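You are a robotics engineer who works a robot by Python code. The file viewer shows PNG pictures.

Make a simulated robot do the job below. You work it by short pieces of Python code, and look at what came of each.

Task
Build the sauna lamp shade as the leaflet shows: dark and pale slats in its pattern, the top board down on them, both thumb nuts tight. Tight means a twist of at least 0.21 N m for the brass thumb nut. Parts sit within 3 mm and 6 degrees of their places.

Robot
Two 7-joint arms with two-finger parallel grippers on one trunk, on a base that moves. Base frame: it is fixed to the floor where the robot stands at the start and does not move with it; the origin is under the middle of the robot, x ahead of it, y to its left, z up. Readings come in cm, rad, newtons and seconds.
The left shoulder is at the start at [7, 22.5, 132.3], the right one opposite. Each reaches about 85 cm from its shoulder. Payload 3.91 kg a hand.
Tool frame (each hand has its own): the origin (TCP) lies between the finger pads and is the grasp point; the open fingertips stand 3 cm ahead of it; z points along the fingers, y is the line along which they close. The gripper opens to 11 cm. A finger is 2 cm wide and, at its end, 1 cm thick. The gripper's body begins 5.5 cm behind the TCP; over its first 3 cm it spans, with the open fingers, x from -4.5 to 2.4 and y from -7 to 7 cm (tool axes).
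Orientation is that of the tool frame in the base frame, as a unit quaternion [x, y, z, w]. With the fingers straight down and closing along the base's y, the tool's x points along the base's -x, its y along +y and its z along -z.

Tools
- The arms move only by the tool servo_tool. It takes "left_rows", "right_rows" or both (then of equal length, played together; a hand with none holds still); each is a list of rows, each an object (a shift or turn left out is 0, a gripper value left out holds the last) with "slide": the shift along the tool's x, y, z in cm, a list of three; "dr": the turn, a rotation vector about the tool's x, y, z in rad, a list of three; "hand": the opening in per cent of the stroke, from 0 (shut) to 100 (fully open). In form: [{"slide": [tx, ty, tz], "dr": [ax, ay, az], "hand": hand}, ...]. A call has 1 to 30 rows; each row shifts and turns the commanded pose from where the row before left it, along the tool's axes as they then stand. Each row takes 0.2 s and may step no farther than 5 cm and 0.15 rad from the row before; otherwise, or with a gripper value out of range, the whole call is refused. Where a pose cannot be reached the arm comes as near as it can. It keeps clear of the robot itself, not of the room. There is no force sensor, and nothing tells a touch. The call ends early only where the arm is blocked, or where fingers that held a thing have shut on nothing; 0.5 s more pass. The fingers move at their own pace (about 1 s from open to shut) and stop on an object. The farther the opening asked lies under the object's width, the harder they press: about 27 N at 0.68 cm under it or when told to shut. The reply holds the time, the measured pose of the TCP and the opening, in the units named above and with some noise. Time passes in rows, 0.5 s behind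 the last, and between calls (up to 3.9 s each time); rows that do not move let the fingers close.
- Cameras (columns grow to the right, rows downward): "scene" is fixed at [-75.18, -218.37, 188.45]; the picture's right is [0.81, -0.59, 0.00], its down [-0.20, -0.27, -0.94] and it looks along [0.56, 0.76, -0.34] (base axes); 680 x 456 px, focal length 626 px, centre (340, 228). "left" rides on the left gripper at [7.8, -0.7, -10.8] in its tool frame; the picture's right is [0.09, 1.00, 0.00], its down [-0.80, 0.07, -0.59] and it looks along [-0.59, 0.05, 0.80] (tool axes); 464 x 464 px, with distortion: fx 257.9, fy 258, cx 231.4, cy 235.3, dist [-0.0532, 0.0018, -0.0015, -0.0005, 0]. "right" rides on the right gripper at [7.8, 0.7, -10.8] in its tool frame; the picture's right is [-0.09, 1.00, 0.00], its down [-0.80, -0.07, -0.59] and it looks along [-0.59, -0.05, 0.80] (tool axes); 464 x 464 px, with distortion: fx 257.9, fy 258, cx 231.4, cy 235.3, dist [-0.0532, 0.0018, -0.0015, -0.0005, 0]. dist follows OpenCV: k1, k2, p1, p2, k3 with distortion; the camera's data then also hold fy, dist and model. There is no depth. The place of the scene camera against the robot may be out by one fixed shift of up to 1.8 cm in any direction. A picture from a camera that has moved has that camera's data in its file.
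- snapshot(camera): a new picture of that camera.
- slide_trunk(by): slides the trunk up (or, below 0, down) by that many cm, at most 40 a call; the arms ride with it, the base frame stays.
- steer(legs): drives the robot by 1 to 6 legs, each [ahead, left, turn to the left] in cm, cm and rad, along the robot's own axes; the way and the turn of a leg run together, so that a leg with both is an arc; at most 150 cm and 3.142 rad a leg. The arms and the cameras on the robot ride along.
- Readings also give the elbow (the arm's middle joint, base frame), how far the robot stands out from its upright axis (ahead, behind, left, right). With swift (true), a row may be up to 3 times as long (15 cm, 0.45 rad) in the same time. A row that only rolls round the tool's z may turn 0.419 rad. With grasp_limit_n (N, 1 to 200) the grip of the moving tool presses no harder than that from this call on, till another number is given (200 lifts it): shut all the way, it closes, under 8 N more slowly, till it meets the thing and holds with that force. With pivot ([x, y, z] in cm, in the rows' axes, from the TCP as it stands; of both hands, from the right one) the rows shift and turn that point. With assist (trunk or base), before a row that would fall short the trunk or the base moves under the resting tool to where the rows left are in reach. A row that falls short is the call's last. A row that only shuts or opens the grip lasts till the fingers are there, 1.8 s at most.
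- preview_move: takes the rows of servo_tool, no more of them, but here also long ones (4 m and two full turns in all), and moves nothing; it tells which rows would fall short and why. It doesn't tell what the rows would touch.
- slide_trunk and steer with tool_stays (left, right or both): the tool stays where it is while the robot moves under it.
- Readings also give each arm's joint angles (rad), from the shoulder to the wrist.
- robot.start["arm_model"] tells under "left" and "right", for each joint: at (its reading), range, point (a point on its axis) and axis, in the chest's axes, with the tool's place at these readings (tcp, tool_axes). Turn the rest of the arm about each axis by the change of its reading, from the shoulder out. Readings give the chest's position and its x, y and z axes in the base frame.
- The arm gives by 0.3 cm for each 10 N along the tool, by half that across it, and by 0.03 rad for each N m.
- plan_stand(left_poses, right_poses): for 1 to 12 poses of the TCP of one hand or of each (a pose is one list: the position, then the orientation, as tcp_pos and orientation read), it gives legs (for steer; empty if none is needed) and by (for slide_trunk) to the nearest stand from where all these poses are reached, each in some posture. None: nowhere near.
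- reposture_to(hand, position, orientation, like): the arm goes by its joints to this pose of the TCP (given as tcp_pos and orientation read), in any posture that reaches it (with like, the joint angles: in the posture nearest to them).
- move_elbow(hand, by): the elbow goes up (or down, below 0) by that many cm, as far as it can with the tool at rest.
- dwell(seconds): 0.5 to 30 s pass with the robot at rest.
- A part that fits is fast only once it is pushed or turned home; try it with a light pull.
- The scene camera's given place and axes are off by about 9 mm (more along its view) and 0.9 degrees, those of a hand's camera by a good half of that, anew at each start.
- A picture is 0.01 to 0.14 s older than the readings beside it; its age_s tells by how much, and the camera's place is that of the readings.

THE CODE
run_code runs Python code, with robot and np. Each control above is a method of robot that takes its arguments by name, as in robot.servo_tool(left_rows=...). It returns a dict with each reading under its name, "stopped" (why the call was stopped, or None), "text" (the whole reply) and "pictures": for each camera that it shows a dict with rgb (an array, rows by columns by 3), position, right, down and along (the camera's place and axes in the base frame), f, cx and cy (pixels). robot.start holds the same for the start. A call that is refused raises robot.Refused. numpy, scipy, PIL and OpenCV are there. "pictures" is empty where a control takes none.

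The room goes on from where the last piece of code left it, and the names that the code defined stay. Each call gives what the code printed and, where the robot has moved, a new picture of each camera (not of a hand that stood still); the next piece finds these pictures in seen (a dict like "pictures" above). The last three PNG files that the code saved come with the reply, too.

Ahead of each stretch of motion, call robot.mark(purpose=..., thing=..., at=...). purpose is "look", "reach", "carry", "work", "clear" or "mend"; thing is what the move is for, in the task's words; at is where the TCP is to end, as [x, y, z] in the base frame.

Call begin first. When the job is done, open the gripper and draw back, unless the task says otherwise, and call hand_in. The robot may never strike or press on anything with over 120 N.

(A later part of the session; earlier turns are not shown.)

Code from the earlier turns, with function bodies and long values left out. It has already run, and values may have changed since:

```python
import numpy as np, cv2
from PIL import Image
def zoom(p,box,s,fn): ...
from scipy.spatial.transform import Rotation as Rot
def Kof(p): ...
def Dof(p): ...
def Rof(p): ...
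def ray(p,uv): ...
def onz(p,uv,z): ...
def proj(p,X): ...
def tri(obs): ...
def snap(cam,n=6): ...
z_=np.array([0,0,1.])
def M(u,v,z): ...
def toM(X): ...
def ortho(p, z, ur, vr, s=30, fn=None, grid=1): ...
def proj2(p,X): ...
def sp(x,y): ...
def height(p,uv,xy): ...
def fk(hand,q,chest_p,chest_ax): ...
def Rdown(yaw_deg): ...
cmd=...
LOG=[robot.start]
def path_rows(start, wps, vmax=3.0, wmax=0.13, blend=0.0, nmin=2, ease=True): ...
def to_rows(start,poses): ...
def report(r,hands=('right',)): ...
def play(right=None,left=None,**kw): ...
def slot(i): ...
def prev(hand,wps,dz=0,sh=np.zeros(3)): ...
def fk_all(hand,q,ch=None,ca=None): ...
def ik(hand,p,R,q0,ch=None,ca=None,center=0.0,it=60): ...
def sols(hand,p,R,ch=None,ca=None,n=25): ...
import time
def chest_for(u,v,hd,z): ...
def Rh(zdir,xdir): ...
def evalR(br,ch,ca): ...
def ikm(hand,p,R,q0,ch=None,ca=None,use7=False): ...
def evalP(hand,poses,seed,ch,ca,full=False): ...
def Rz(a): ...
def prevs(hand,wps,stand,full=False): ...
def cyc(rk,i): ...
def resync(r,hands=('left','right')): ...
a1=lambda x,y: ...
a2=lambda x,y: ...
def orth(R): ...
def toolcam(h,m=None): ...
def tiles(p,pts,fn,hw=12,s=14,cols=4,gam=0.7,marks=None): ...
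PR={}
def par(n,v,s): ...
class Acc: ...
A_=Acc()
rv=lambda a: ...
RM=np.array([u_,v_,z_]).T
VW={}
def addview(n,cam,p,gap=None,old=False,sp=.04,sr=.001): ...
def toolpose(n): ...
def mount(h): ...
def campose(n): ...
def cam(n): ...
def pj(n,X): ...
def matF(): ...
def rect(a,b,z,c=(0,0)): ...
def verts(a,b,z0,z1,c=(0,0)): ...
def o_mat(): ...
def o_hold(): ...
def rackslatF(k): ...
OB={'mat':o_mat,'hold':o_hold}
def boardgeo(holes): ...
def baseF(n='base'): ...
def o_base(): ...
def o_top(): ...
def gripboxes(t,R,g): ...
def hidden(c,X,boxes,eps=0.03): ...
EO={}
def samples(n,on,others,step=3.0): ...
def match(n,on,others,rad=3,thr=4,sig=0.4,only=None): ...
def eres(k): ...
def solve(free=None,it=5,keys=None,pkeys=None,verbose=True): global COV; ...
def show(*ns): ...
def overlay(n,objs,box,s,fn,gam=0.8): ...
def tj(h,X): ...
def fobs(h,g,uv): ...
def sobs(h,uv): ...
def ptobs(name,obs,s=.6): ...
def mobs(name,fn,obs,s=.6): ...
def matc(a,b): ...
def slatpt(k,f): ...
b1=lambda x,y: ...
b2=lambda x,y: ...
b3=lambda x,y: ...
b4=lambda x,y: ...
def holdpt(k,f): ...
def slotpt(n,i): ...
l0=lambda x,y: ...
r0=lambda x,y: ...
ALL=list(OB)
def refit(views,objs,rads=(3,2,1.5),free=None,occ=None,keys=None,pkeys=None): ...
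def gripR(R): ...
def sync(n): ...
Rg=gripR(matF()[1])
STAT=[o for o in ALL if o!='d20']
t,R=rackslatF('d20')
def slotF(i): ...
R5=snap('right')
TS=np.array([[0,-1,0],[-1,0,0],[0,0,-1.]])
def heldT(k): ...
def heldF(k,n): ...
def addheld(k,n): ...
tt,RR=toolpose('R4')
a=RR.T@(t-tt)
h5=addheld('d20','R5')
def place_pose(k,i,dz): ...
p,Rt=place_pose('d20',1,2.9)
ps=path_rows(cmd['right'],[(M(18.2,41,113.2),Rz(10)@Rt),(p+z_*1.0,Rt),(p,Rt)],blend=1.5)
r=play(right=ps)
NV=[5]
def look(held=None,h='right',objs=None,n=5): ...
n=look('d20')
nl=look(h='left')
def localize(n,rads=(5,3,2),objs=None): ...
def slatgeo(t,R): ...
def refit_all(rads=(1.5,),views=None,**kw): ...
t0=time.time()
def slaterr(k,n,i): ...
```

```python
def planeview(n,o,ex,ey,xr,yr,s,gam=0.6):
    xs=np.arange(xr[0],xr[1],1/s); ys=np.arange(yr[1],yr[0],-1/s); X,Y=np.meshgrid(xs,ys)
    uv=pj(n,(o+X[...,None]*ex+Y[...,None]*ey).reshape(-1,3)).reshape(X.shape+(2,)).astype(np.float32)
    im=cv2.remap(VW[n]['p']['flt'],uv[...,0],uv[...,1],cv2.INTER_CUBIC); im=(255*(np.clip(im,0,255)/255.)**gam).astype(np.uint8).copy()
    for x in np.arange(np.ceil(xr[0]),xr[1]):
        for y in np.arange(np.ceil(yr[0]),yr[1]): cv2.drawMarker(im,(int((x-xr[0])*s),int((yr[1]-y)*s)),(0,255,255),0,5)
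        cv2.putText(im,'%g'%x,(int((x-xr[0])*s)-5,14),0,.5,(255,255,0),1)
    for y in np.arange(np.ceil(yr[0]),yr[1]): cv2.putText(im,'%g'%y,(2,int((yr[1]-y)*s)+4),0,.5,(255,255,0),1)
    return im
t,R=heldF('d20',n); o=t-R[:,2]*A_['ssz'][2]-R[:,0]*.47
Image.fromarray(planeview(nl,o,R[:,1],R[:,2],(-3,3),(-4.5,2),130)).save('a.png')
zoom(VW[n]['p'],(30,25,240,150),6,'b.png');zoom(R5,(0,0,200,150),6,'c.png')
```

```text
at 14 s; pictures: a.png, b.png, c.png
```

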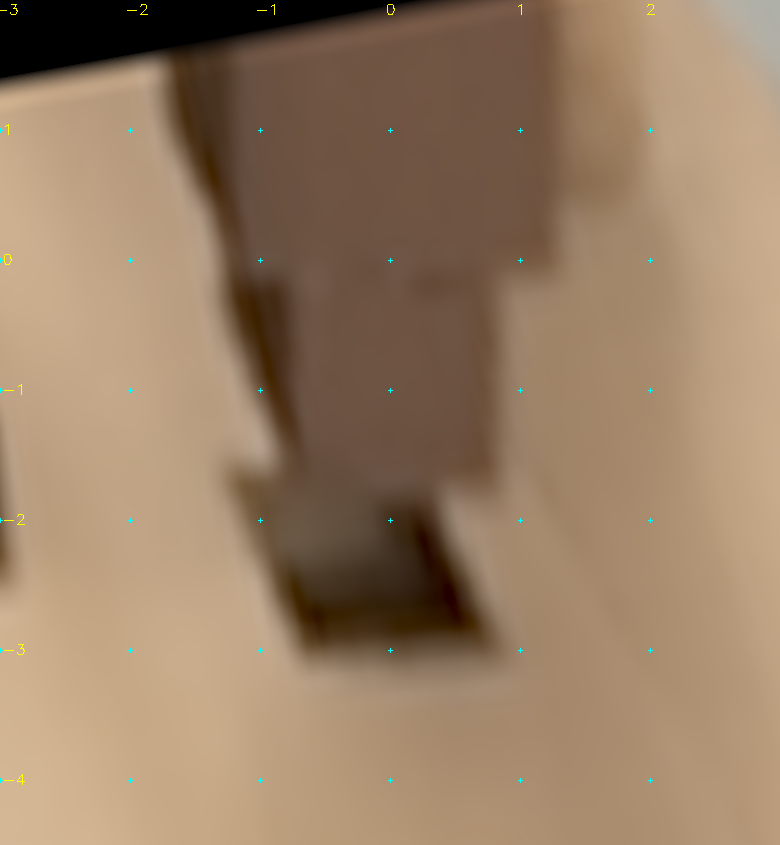

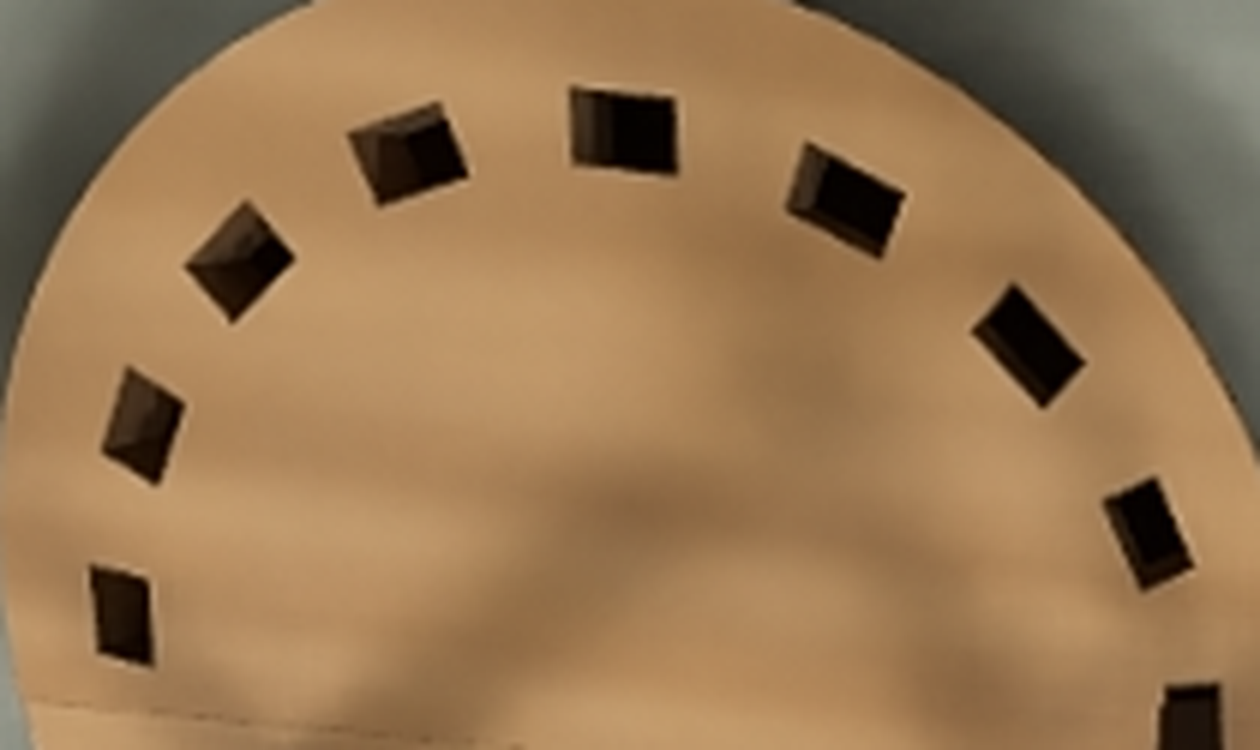

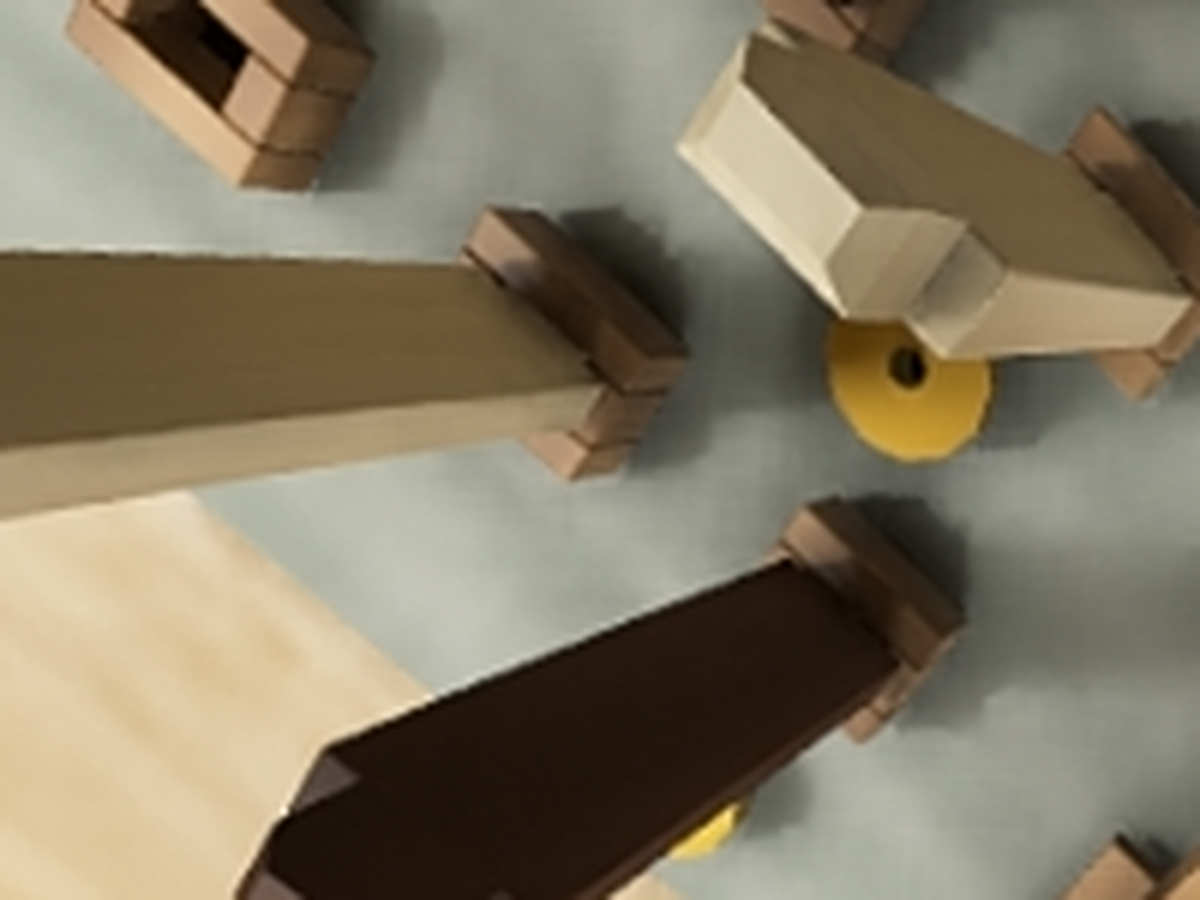

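```python
PR['ssz'][0][2]=PR['ssz'][1][2]=15.0;PR['ssz'][2][2]=.02; PR['ssz'][0][7]=PR['ssz'][1][7]=1.55
solve(it=2); slaterr('d20',n,1)
sync(n)
wp=[place_pose('d20',1,d)+(0.,) for d in (2.6,2.2,1.8,1.3,0.7,0.1,-0.25)]
r=play(right=wp)
n=look('d20'); nl=look(h='left'); VW[nl]['objs'].append('H'+n)
localize(n);localize(nl); slaterr('d20',n,1); sync(n)
overlay(n,VW[n]['objs'],(160,100,300,300),6,'a.png');overlay(nl,VW[nl]['objs'],(0,80,60,150),14,'b.png')
```

```text
n 4744 med 0.24 out 0.0
in slot frame: top [-0.009 -0.143 18.048] bottom shoulder [-0.052 -0.101  3.061] rot [0.003 0.003 0.006]
true-cmd [-0.008  0.017 -0.019] rot(M) [ 0.004 -0.002  0.007] true-meas [-0.325  0.118  0.12 ]
right t 15.7 stop None cmdM [ 19.971  46.813 108.159] meas-cmd [ 0.259 -0.156  0.431] rot [-0.001  0.     0.003] gap 0.95
   q [-0.941, 2.464, 0.712, 1.658, -1.098, 0.438, 2.704] fk-cmd [-0.298 -0.052  0.548] chest [5.62, -8.55, 132.23]
in slot frame: top [ 0.096  0.051 15.115] bottom shoulder [0.037 0.056 0.128] rot [ 0.     0.004 -0.005]
true-cmd [ 0.067 -0.087  0.378] rot(M) [ 0.004  0.    -0.005] true-meas [-0.193  0.07  -0.053]
at 16 s; pictures: scene, right, a.png, b.png
```

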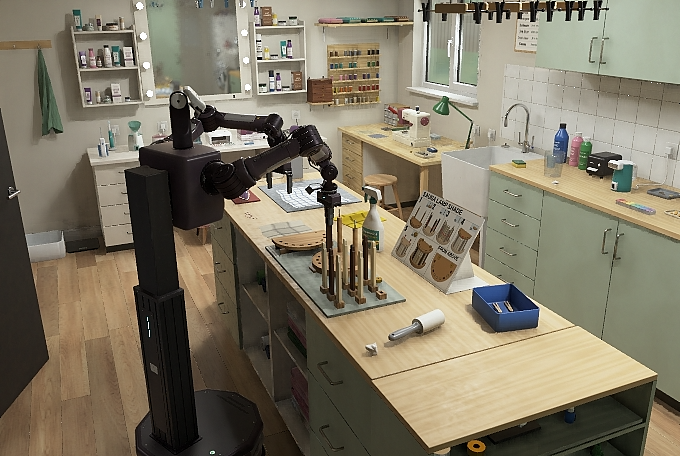

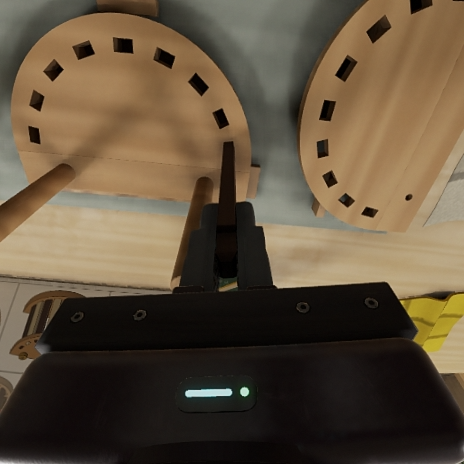

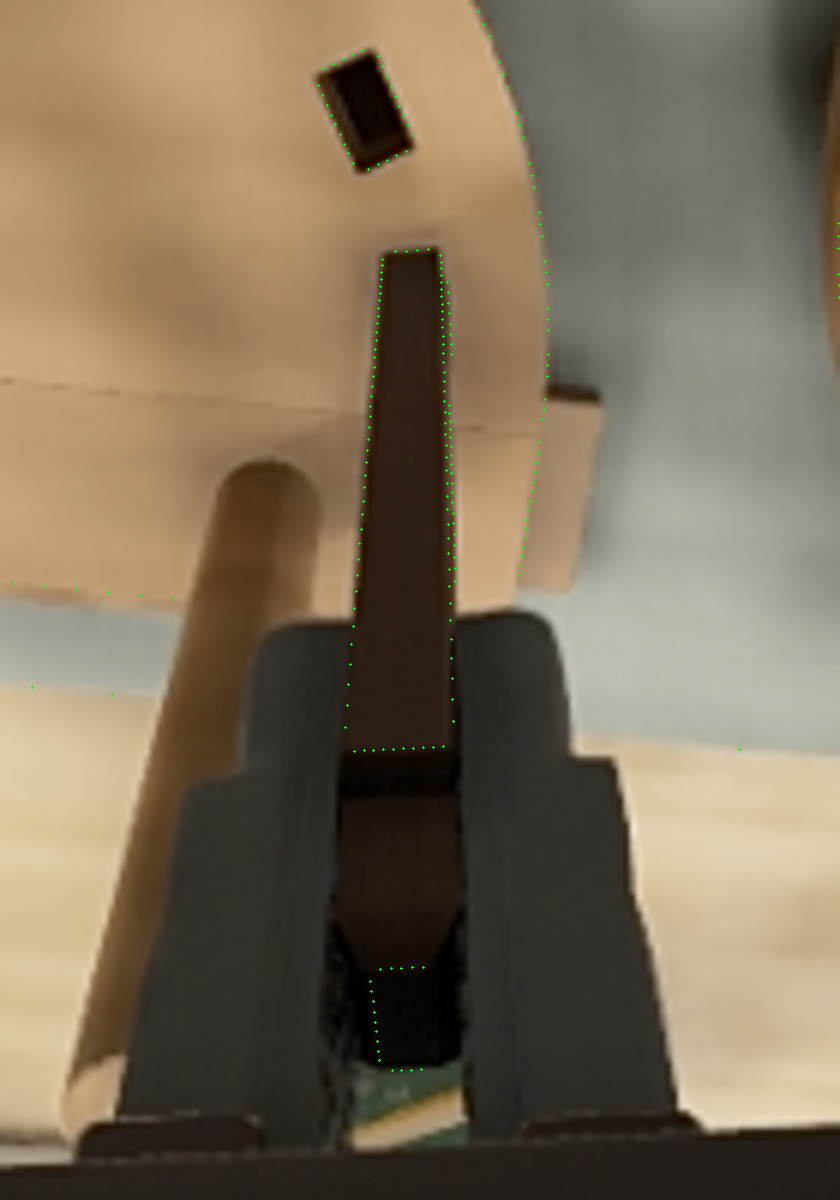

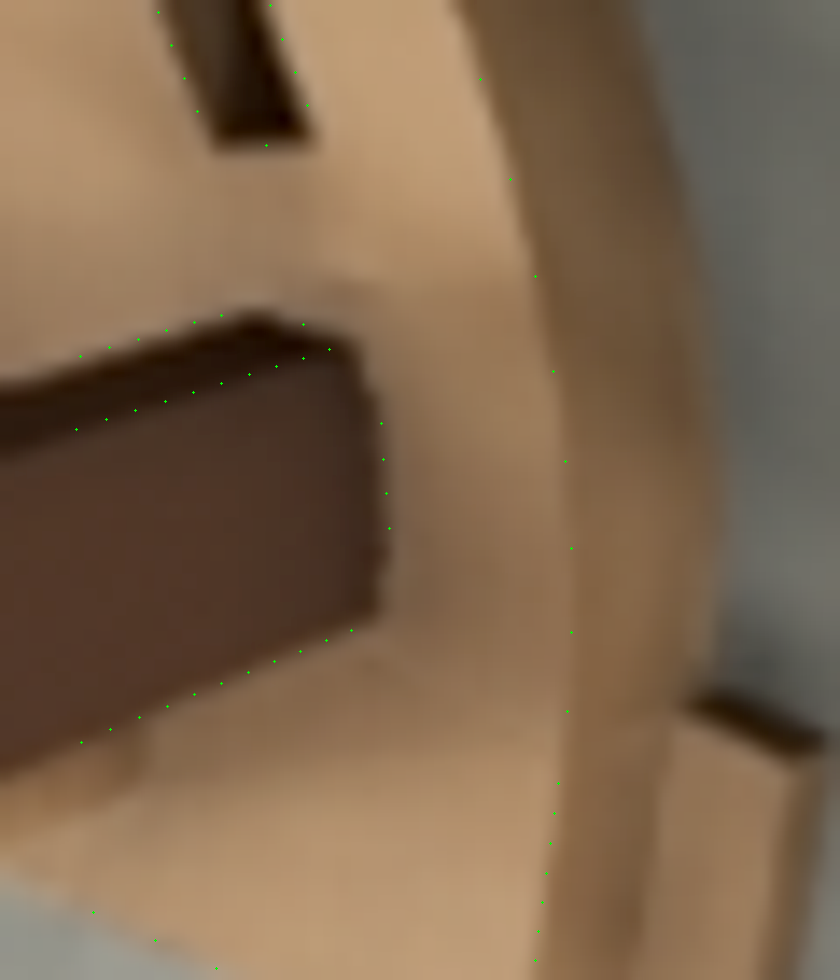

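```python
robot.mark(purpose='work',thing='dark slat',at=cmd['right'][0].tolist())
p,Rt,_=cmd['right']; s,Q=slotF(1); p=p-Q[:,0]*0.07
r=play(right=[(p-z_*0.3,Rt,0.),(p-z_*0.5,Rt,0.)])
n=look('d20'); localize(n); slaterr('d20',n,1); 
match(n,'H'+n,VW[n]['objs'],2); print(eres((n,'H'+n)).round(1)[-40:])
sync(n)
```

```text
right t 16.5 stop None cmdM [ 20.026  46.796 108.037] meas-cmd [ 0.185 -0.051  0.433] rot [ 0.009 -0.004  0.003] gap 0.95
   q [-0.948, 2.475, 0.714, 1.649, -1.098, 0.438, 2.707] fk-cmd [-0.222  0.175  0.722] chest [5.6, -8.55, 132.31]
in slot frame: top [-0.037  0.054 15.099] bottom shoulder [-0.012  0.104  0.112] rot [ 0.003 -0.002 -0.006]
[-2.3 -2.3 -1.9 -1.7 -1.5 -1.8 -1.8 -1.5 -1.5 -1.4 -1.2 -1.4 -1.3 -0.9 -1.6 -1.3 -0.8 -0.8 -0.5 -0.5 -0.5 -0.7 -0.8 -1.1 -1.2 -1.3 -1.3 -0.5  0.2
  0.1  0.1  0.8  1.   0.8  0.4  0.2 -0.8  0.3 -1.4 -1.9]
true-cmd [-0.008  0.062  0.485] rot(M) [-0.005 -0.004 -0.001] true-meas [-0.193  0.113  0.051]
at 16 s; pictures: scene
```

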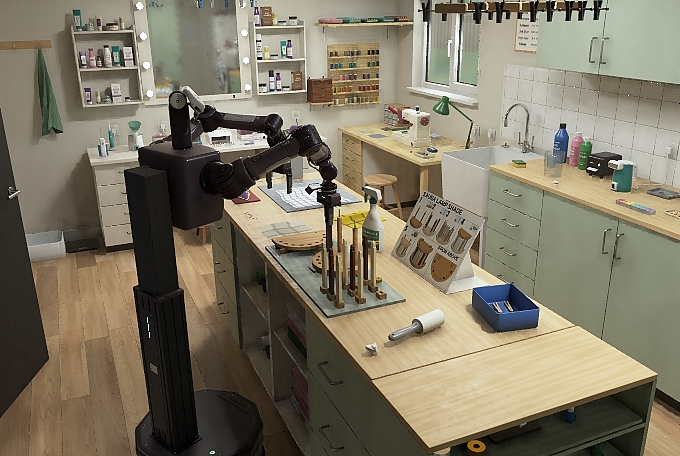

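```python
def setF(i):
    s,Q=slotF(i); d=A_['i_%d'%i]; R=Q@rv(d[2:5]); return s+Q@[d[0],d[1],d[5]]+R[:,2]*A_['ssz'][2],R
def placed(i):
    par('i_%d'%i,np.zeros(6),[.04,.04,.015,.015,.03,.15]); OB['S%d'%i]=lambda: slatgeo(*setF(i)); STAT.append('S%d'%i)
placed(1)
p,Rt,_=cmd['right']
robot.mark(purpose='clear',thing='dark slat',at=(p+z_*6.5).tolist())
r=play(right=[(p,Rt,30.)])
n=look(); localize(n,objs=['base','top','mat']); sync(n)
```

```text
right t 17.7 stop None cmdM [ 20.019  46.858 108.521] meas-cmd [ 0.255 -0.069 -0.841] rot [0.002 0.002 0.002] gap 3.34
   q [-0.956, 2.468, 0.71, 1.66, -1.087, 0.422, 2.714] fk-cmd [-0.186 -0.114 -0.713] chest [5.85, -8.68, 132.15]
true-cmd [ 0.037 -0.042 -0.752] rot(M) [ 0.  0. -0.] true-meas [-0.218  0.027  0.089]
at 18 s; pictures: scene, right
```

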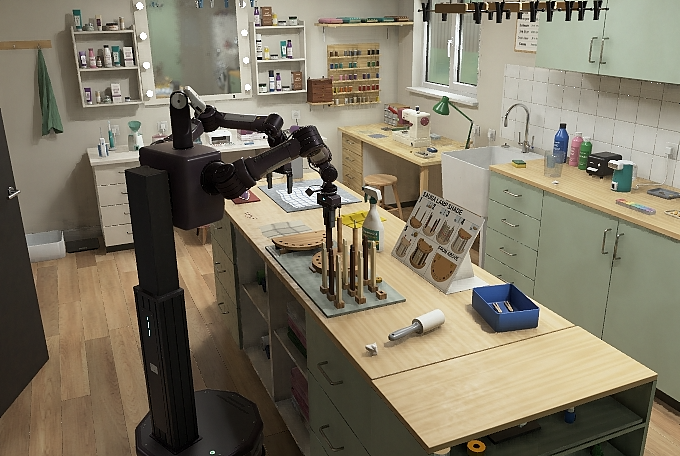

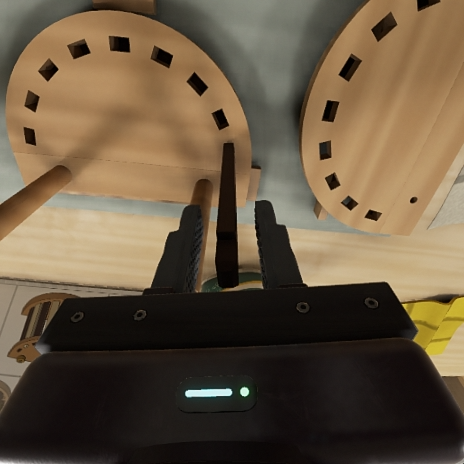

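```python
def fitobj(n,o,free,rads=(4,2,1.5)):
    for rad in rads:
        match(n,o,VW[n]['objs'],rad,sig=.45*max(1,rad/2)); solve(free,it=3,keys=[k for k in EO if k[1]==o],pkeys=[],verbose=False)
fitobj(n,'S1',['i_1']); show('i_1')
def goto_rack(k,pre=(),zt=116.0):
    p,Rt,h=pre[-1] if pre else cmd['right']; t,R=rackslatF(k); Rg=gripR(matF()[1]); g=t+z_*0.1
    up=np.r_[p[:2],zt]; ov=np.r_[g[:2],115.2]
    ps=list(pre)+path_rows((p,Rt,h),[(up,Rt,30),(ov,Rg,30),(g,Rg,30)],vmax=3.6,wmax=0.145,blend=2.0)
    robot.mark(purpose='reach',thing=('dark' if k[0]=='d' else 'pale')+' slat',at=g.tolist())
    r=play(right=ps); n=look(); localize(n); sync(n); fitobj(n,k,['s_'+k],(2,1.5))
    tt,RR=toolpose(n); t,R=rackslatF(k); print('slat in tool',RR.T@(t-tt),Rot.from_matrix(RR.T@R@TS.T).as_rotvec())
    return n
n=goto_rack('d11'); overlay(n,VW[n]['objs'],(80,40,400,300),3.5,'a.png')
```

```text
i_1 [0.0115, -0.0193, 0.0092, -0.0037, -0.0162, 0.2654] +- [0.008, 0.026, 0.003, 0.001, 0.003, 0.056]
right t 21.4 stop None cmdM [ 13.597  10.86  108.184] meas-cmd [ 0.003 -0.005 -0.074] rot [ 0.002  0.004 -0.002] gap 3.34
   q [0.194, 2.121, -0.674, 1.805, -1.014, 0.421, 0.55] fk-cmd [-0.208  0.106  0.272] chest [5.83, -8.8, 132.47]
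true-cmd [ 0.124 -0.058 -0.079] rot(M) [-0.002  0.004  0.003] true-meas [ 0.12  -0.053 -0.005]
slat in tool [-0.059  0.132  0.021] [ 0.004 -0.002 -0.006]
at 21 s; pictures: scene, right, a.png
```

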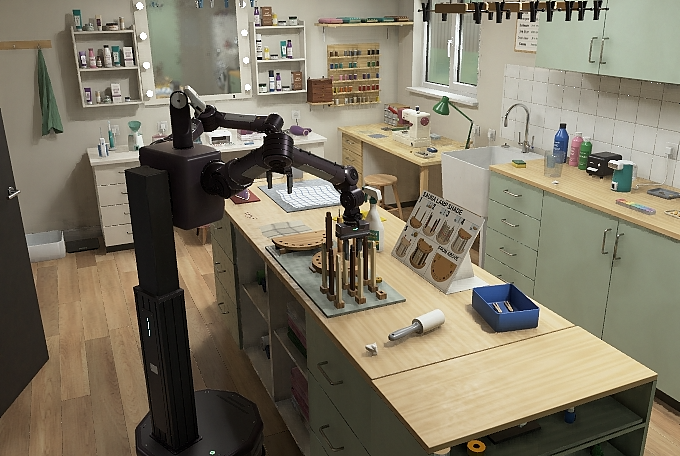

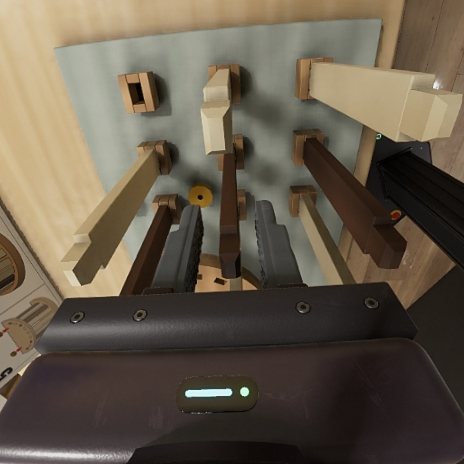

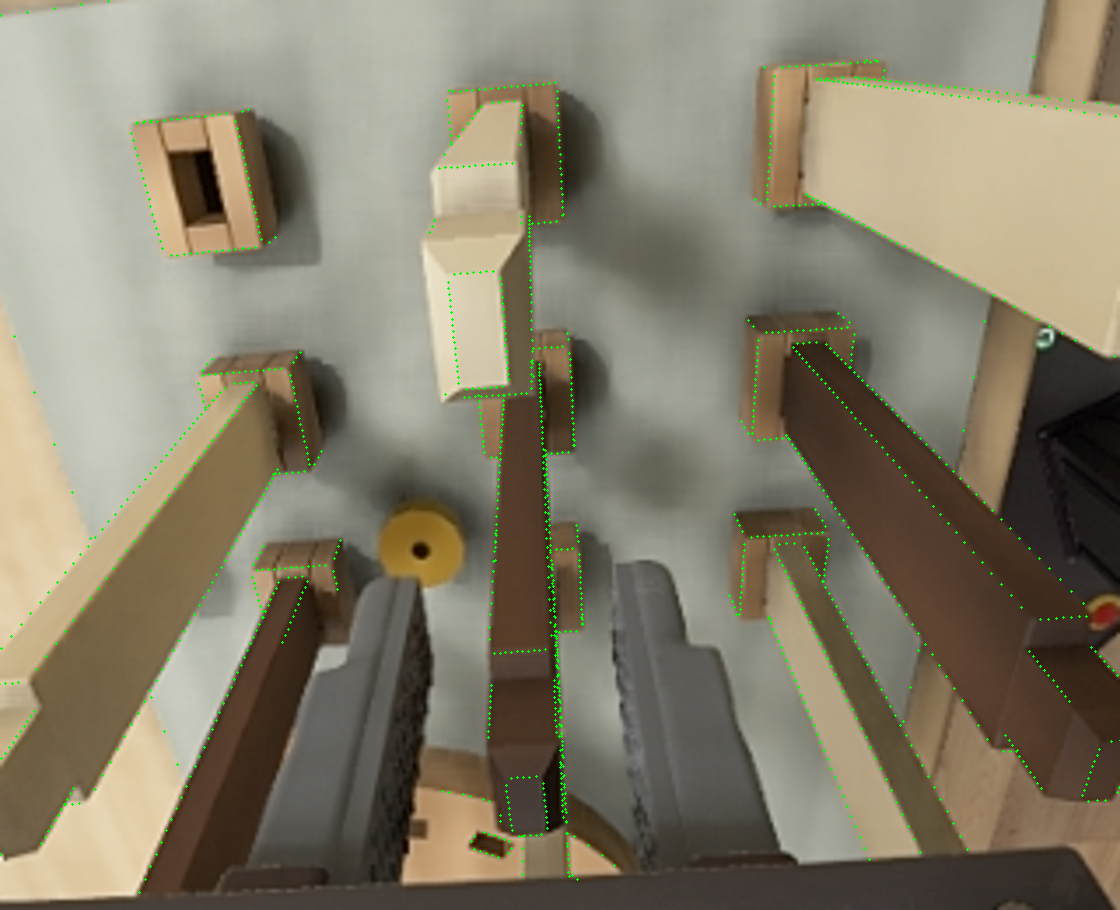

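```python
def carry(k,i,n,via,zc=113.0):
    t,R=rackslatF(k); Rg=gripR(matF()[1]); p=cmd['right'][0]; g=np.r_[t[:2],p[2]]
    a=Rg.T@(t-g); par('h_'+k,[0,0.015,a[2],0,0,0],[.1,.04,.06,.01,.004,.01]); STAT.remove(k)
    pe,Re=place_pose(k,i,2.75)
    pts=[g+z_*1.2,g+z_*3.8]+[M(*w[:2],zc) for w in via]+[pe+z_*1.0]
    d=np.r_[0,np.cumsum([np.linalg.norm(b-a) for a,b in zip(pts[1:],pts[2:])])]; fr=np.r_[0,d/d[-1]]
    for j,w in enumerate(via):
        if len(w)>2: fr[2+j]=w[2]
    rot=Rot.from_matrix(Re@Rg.T).as_rotvec()
    ps=[(g,Rg,25.),(g,Rg,0.)]+path_rows((g,Rg,0.),[(q,rv(rot*f)@Rg) for q,f in zip(pts,fr)]+[(pe,Re)],blend=1.3,wmax=0.145)
    robot.mark(purpose='carry',thing=('dark' if k[0]=='d' else 'pale')+' slat',at=place_pose(k,i,0)[0].tolist())
    r=play(right=ps); return measure(k,i)
def measure(k,i):
    n=look(k); localize(n); fitobj(n,'H'+n,['h_'+k],(3,2,1.5)); show('h_'+k); slaterr(k,n,i)
    overlay(n,VW[n]['objs'],(90,20,370,300),3.5,'a.png'); return n
n=carry('d11',3,n,[(17.4,14.2),(17.3,30)])
```

```text
right t 26.0 stop None cmdM [ 13.901  43.427 111.314] meas-cmd [ 0.203 -0.03   0.076] rot [ 0.003 -0.001  0.003] gap 0.96
   q [-0.661, 2.361, 0.564, 1.979, -1.077, 0.435, 2.129] fk-cmd [-0.384  0.178  0.308] chest [5.81, -8.56, 132.32]
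h_d11 [0.1492, 0.0225, -0.0162, 0.0013, -0.0023, 0.0141] +- [0.036, 0.01, 0.044, 0.001, 0.003, 0.005]
in slot frame: top [-0.059 -0.106 17.922] bottom shoulder [-0.049 -0.041  2.935] rot [ 0.004 -0.001 -0.015]
at 26 s; pictures: scene, right, a.png
```

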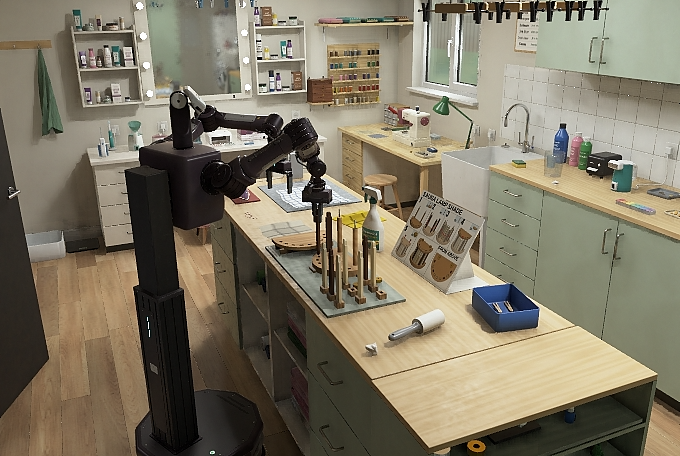

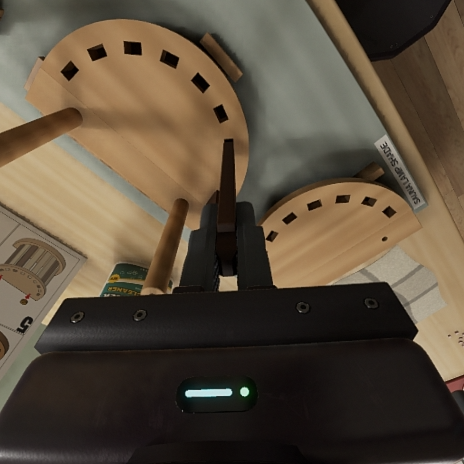

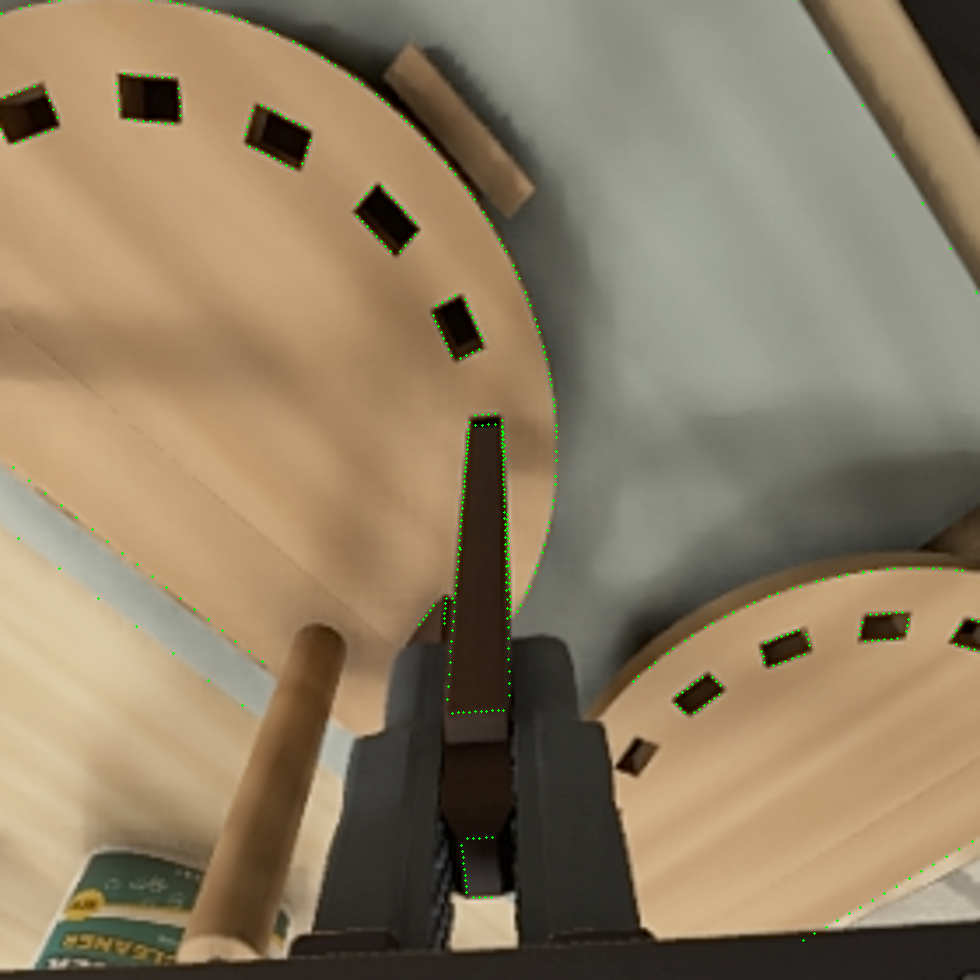

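```python
def insert(k,i,n):
    PR['h_'+k][0][5]=0.004
    sync(n)
    wp=[place_pose(k,i,d)+(0.,) for d in (2.5,2.1,1.7,1.2,0.6,0.0,-0.3)]
    r=play(right=wp)
    n=look(k); localize(n); slaterr(k,n,i); match(n,'H'+n,VW[n]['objs'],3); e=eres((n,'H'+n)); print('slat residual',np.median(np.abs(e)).round(2)); EO.pop((n,'H'+n))
    overlay(n,VW[n]['objs'],(130,60,330,300),3.5,'a.png'); return n
n=insert('d11',3,n)
```

```text
true-cmd [-0.011  0.066  0.148] rot(M) [ 0.002 -0.001 -0.001] true-meas [-0.214  0.096  0.072]
right t 27.9 stop None cmdM [ 14.003  43.537 108.227] meas-cmd [ 0.189 -0.12   0.423] rot [ 0.002  0.002 -0.001] gap 0.96
   q [-0.738, 2.374, 0.55, 1.958, -1.025, 0.386, 2.128] fk-cmd [-0.266  0.045  0.538] chest [5.67, -8.57, 132.29]
in slot frame: top [-0.022 -0.033 15.097] bottom shoulder [ 0.013 -0.068  0.11 ] rot [-0.002 -0.002  0.002]
slat residual 0.77
at 28 s; pictures: scene, right, a.png
```

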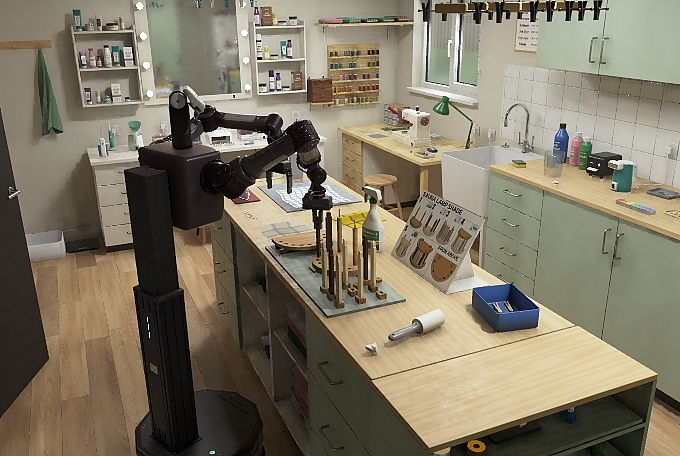

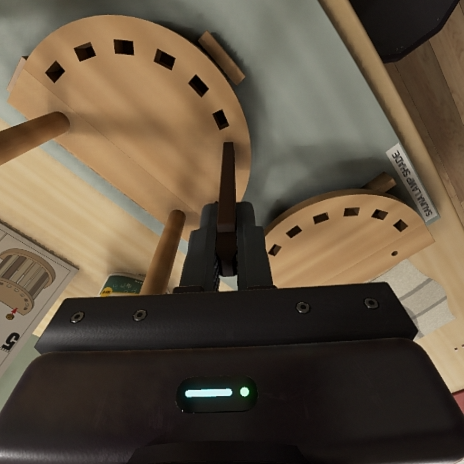

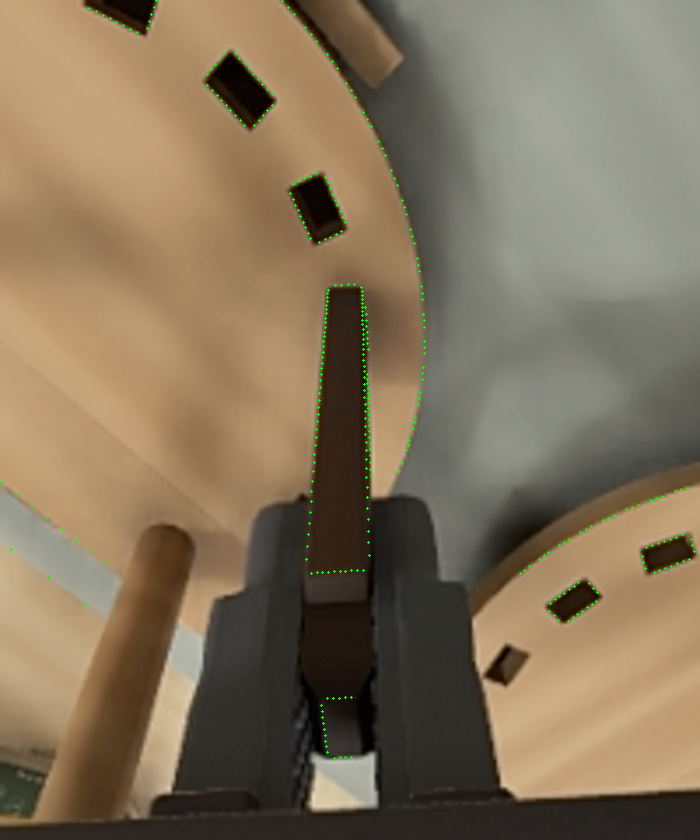

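```python
def release_and_go(i,k):
    placed(i); PR['i_%d'%i][0][5]=PR['i_%d'%i][1][5]=0.1; PR['i_%d'%i][2][5]=.06
    p,Rt,_=cmd['right']
    robot.mark(purpose='clear',thing='slat',at=(p+z_*7).tolist())
    return goto_rack(k,pre=[(p+z_*0.25,Rt,0.),(p+z_*0.25,Rt,30.)])
def okgrasp(k,n):
    tt,RR=toolpose(n); t,R=rackslatF(k); a=RR.T@(t-tt); return np.abs(a).max()<0.45 and LOG[-1]['stopped'] is None
n=release_and_go(3,'d22'); overlay(n,VW[n]['objs'],(80,40,400,300),3,'b.png')
if okgrasp('d22',n): n=carry('d22',9,n,[(19.8,23)])
```

```text
right t 31.9 stop None cmdM [ 21.704  17.18  108.184] meas-cmd [0.25  0.008 0.016] rot [0.005 0.007 0.002] gap 3.36
   q [-0.361, 2.086, -0.079, 1.583, -1.073, 0.464, 0.649] fk-cmd [-0.212  0.059  0.239] chest [5.84, -8.84, 132.21]
true-cmd [0.144 0.017 0.048] rot(M) [-0.003 -0.001 -0.001] true-meas [-0.106  0.009  0.032]
slat in tool [0.023 0.131 0.148] [ 0.    -0.004  0.005]
right t 35.7 stop None cmdM [ 19.689  27.152 111.442] meas-cmd [-0.063 -0.36  -0.062] rot [0.004 0.001 0.003] gap 0.93
   q [-0.349, 2.299, -0.026, 1.817, -0.934, 0.541, -0.403] fk-cmd [-0.425 -0.181  0.091] chest [5.86, -8.85, 132.17]
h_d22 [0.0422, 0.0026, 0.0799, 0.0019, -0.0022, 0.0031] +- [0.033, 0.011, 0.044, 0.001, 0.003, 0.005]
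in slot frame: top [-0.253 -0.033 17.754] bottom shoulder [-0.16  -0.04   2.767] rot [-0.    -0.006 -0.001]
at 36 s; pictures: scene, right, b.png, a.png
```

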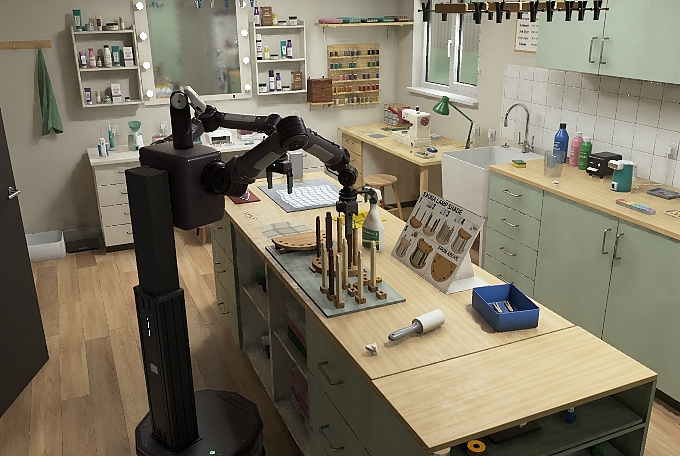

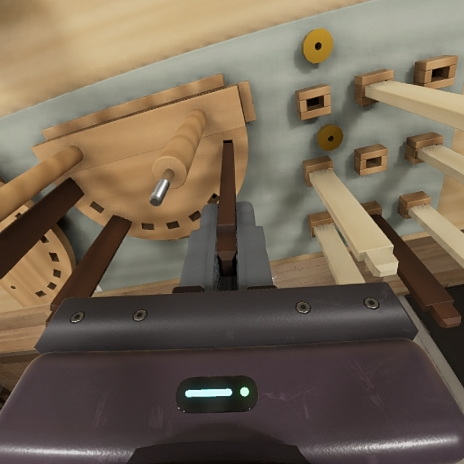

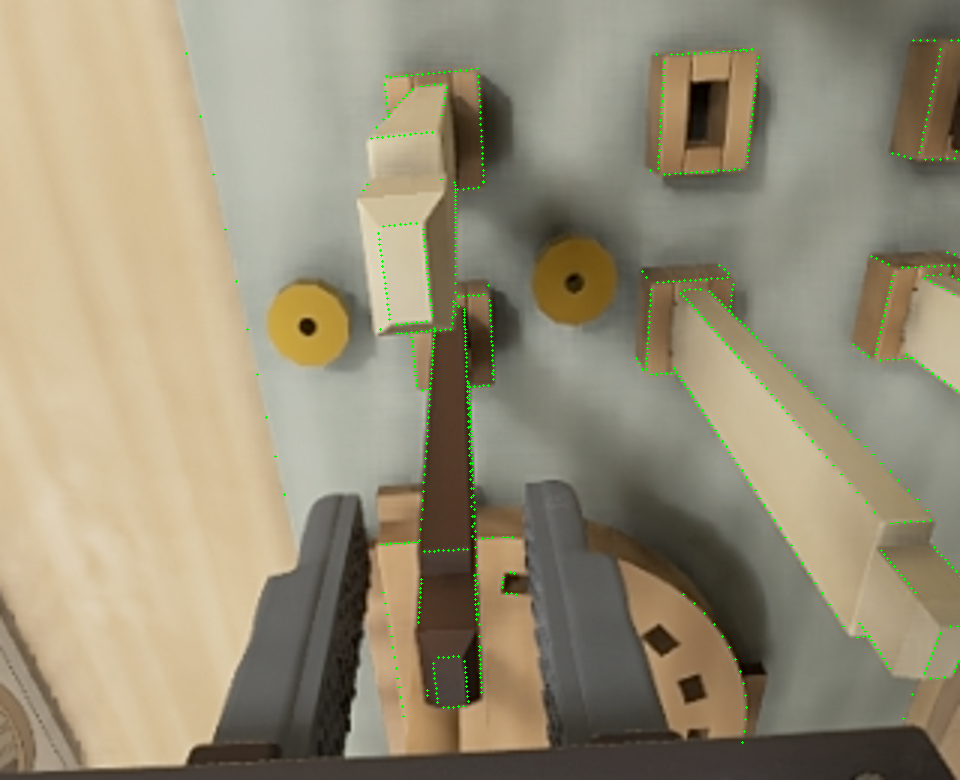

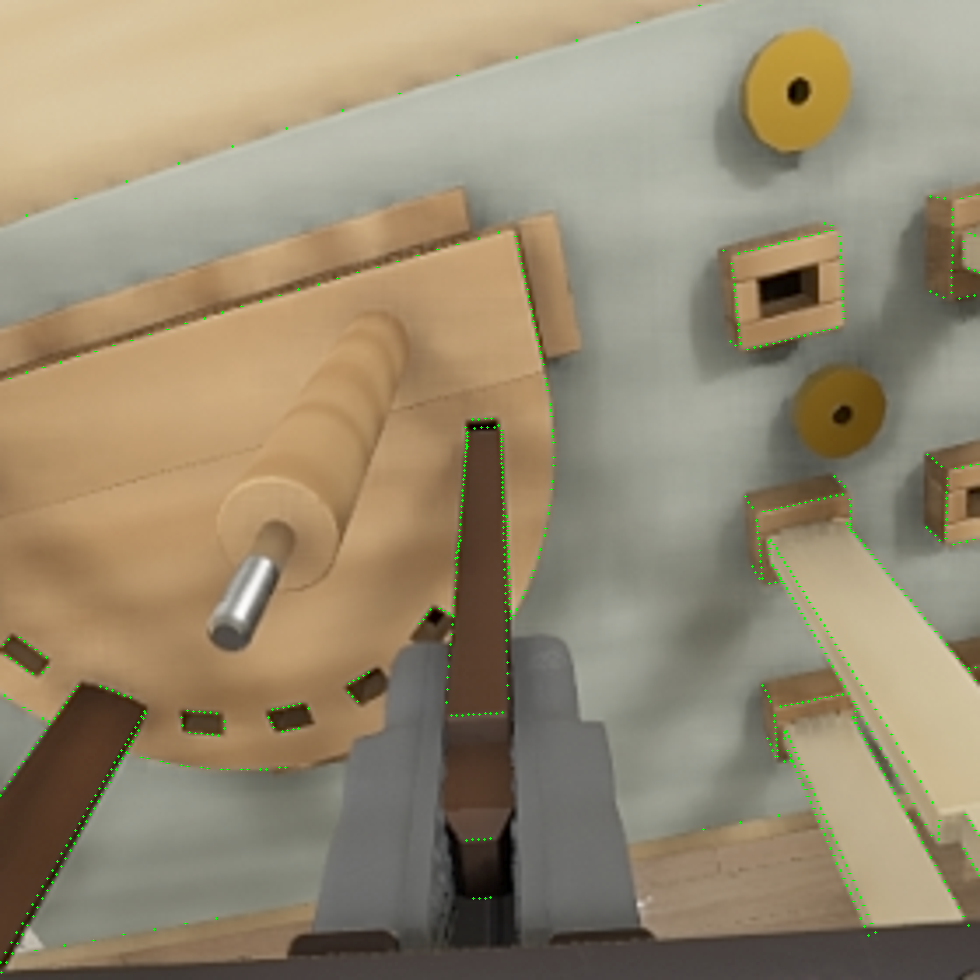

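```python
SKIP=set()
for k in list(VW):
    if k in('R8','L9','R10'): SKIP.add(k)
print(list(VW))
def refit_all(rads=(1.5,),views=None,**kw):
    for rad in rads:
        for k in (views or VW):
            if k=='S0': continue
            for o in VW[k]['objs']:
                if (k,o)==('R4','d20') or k in SKIP: EO.pop((k,o),None); continue
                match(k,o,VW[k]['objs'],rad,sig={'mat':0.9,'hold':0.7}.get(o,0.45))
        solve(it=3,**kw)
SKIP.add('R14')
refit_all(); show('m_right','sz0','base','top','bsz','ssz','h_d22','i_1','i_3','mat'); slaterr('d22',n,9)
n=insert('d22',9,n); SKIP.add(n)
```

```text
['R0', 'R1', 'R2', 'L0', 'L2', 'S0', 'R3', 'R4', 'R5', 'R6', 'L7', 'R8', 'L9', 'R10', 'R11', 'R12', 'R13', 'R14', 'R15', 'R16']
n 8085 med 0.27 out 0.0
m_right [0.7094, 0.1869, -0.3144, -0.0035, 0.0118, -0.0148] +- [0.032, 0.016, 0.05, 0.001, 0.001, 0.001]
sz0 [108.0508] +- [0.058]
base [21.5103, 36.9286, 93.5307, -0.0105] +- [0.043, 0.045, 0.064, 0.001]
top [14.7885, 65.1522, 94.5625, 1.5653] +- [0.063, 0.069, 0.065, 0.001]
bsz [12.19, 3.9989, 9.9828, 20.0084, 1.046, 1.6478, 7.486, 2.0018, 0.3592] +- [0.017, 0.009, 0.014, 0.011, 0.004, 0.007, 0.015, 0.012, 0.007]
ssz [0.9532, 2.5547, 14.9844, 1.615, 2.0061, 0.5029, 1.1028, 1.6028] +- [0.003, 0.004, 0.018, 0.006, 0.01, 0.004, 0.007, 0.3]
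h_d22 [0.0625, 0.0034, 0.1061, 0.0019, -0.003, 0.0047] +- [0.041, 0.014, 0.048, 0.001, 0.003, 0.005]
i_1 [0.0076, 0.0211, 0.0045, -0.0039, -0.0119, 0.1244] +- [0.01, 0.014, 0.002, 0.001, 0.003, 0.04]
i_3 [-0.0086, -0.006, 0.0016, -0.008, 0.0188, 0.0998] +- [0.038, 0.016, 0.003, 0.01, 0.015, 0.059]
mat [-0.6894, 0.2289, 90.8107, -0.008] +- [0.057, 0.057, 0.069, 0.001]
in slot frame: top [-0.263 -0.052 17.75 ] bottom shoulder [-0.162 -0.048  2.766] rot [ 0.    -0.007 -0.001]
true-cmd [-0.068 -0.291 -0.055] rot(M) [ 0.004 -0.004  0.001] true-meas [-0.005  0.068  0.007]
right t 37.3 stop None cmdM [ 19.618  27.13  108.321] meas-cmd [0.115 0.014 0.449] rot [-0.005  0.003  0.002] gap 0.93
   q [-0.44, 2.288, 0.0, 1.806, -0.894, 0.489, -0.379] fk-cmd [-0.344  0.15   0.608] chest [5.63, -8.73, 132.22]
in slot frame: top [ 0.119 -0.048 15.134] bottom shoulder [ 0.033 -0.071  0.15 ] rot [-0.002  0.006 -0.002]
slat residual 0.75
at 37 s; pictures: scene, right, a.png
```

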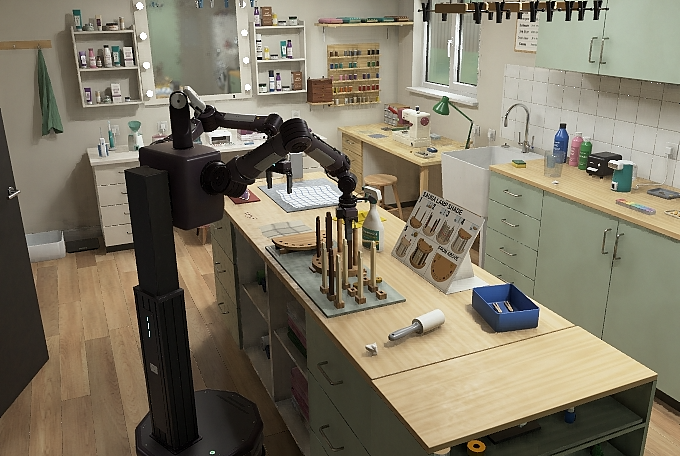

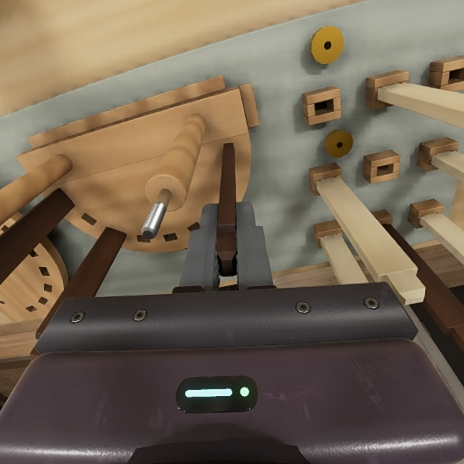

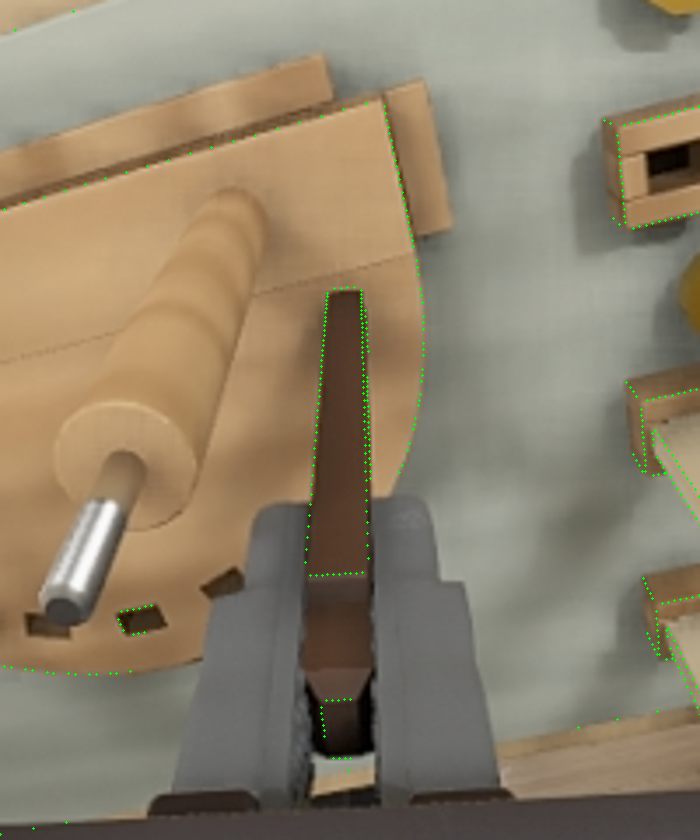

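```python
def sync(n,g=1.0,gr=None):
    h=VW[n]['cam']; t,R=toolpose(n); w=Rot.from_matrix(R@cmd[h][1].T).as_rotvec()
    print('true-cmd',toM(t)-toM(cmd[h][0]),'rot(M)',RM.T@w,'true-meas',toM(t)-toM(LOG[-1][h+'_tcp_pos']))
    cmd[h][0]=cmd[h][0]+g*(t-cmd[h][0]); cmd[h][1]=rv(w*(g if gr is None else gr))@cmd[h][1]
sync.__defaults__=(0.65,None)
n=release_and_go(9,'d01'); overlay(n,VW[n]['objs'],(80,40,400,300),3,'b.png')
if okgrasp('d01',n): n=carry('d01',7,n,[(9.4,13.6),(9.8,23)])
```

```text
right t 41.6 stop None cmdM [  5.482  10.899 108.151] meas-cmd [0.073 0.147 0.079] rot [-0.004 -0.001 -0.002] gap 3.34
   q [0.602, 2.238, -1.009, 2.08, -1.059, 0.33, 0.532] fk-cmd [-0.308  0.246  0.307] chest [5.81, -8.75, 132.25]
true-cmd [-0.013  0.139  0.073] rot(M) [0.    0.005 0.003] true-meas [-0.086 -0.008 -0.006]
slat in tool [ 0.144 -0.019  0.173] [ 0.006 -0.001 -0.006]
right t 45.0 stop None cmdM [ 13.809  30.6   111.413] meas-cmd [-0.02   0.059 -0.113] rot [0.003 0.005 0.001] gap 0.95
   q [-0.248, 2.154, 0.091, 2.044, -1.122, 0.4, 0.412] fk-cmd [-0.392  0.217  0.17 ] chest [5.79, -8.68, 132.25]
h_d01 [0.1482, 0.0178, 0.091, 0.0005, 0.0044, 0.0117] +- [0.032, 0.01, 0.042, 0.001, 0.002, 0.005]
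in slot frame: top [ 0.097 -0.19  17.781] bottom shoulder [ 0.123 -0.302  2.797] rot [-0.007 -0.002 -0.013]
at 45 s; pictures: scene, right, b.png, a.png
```

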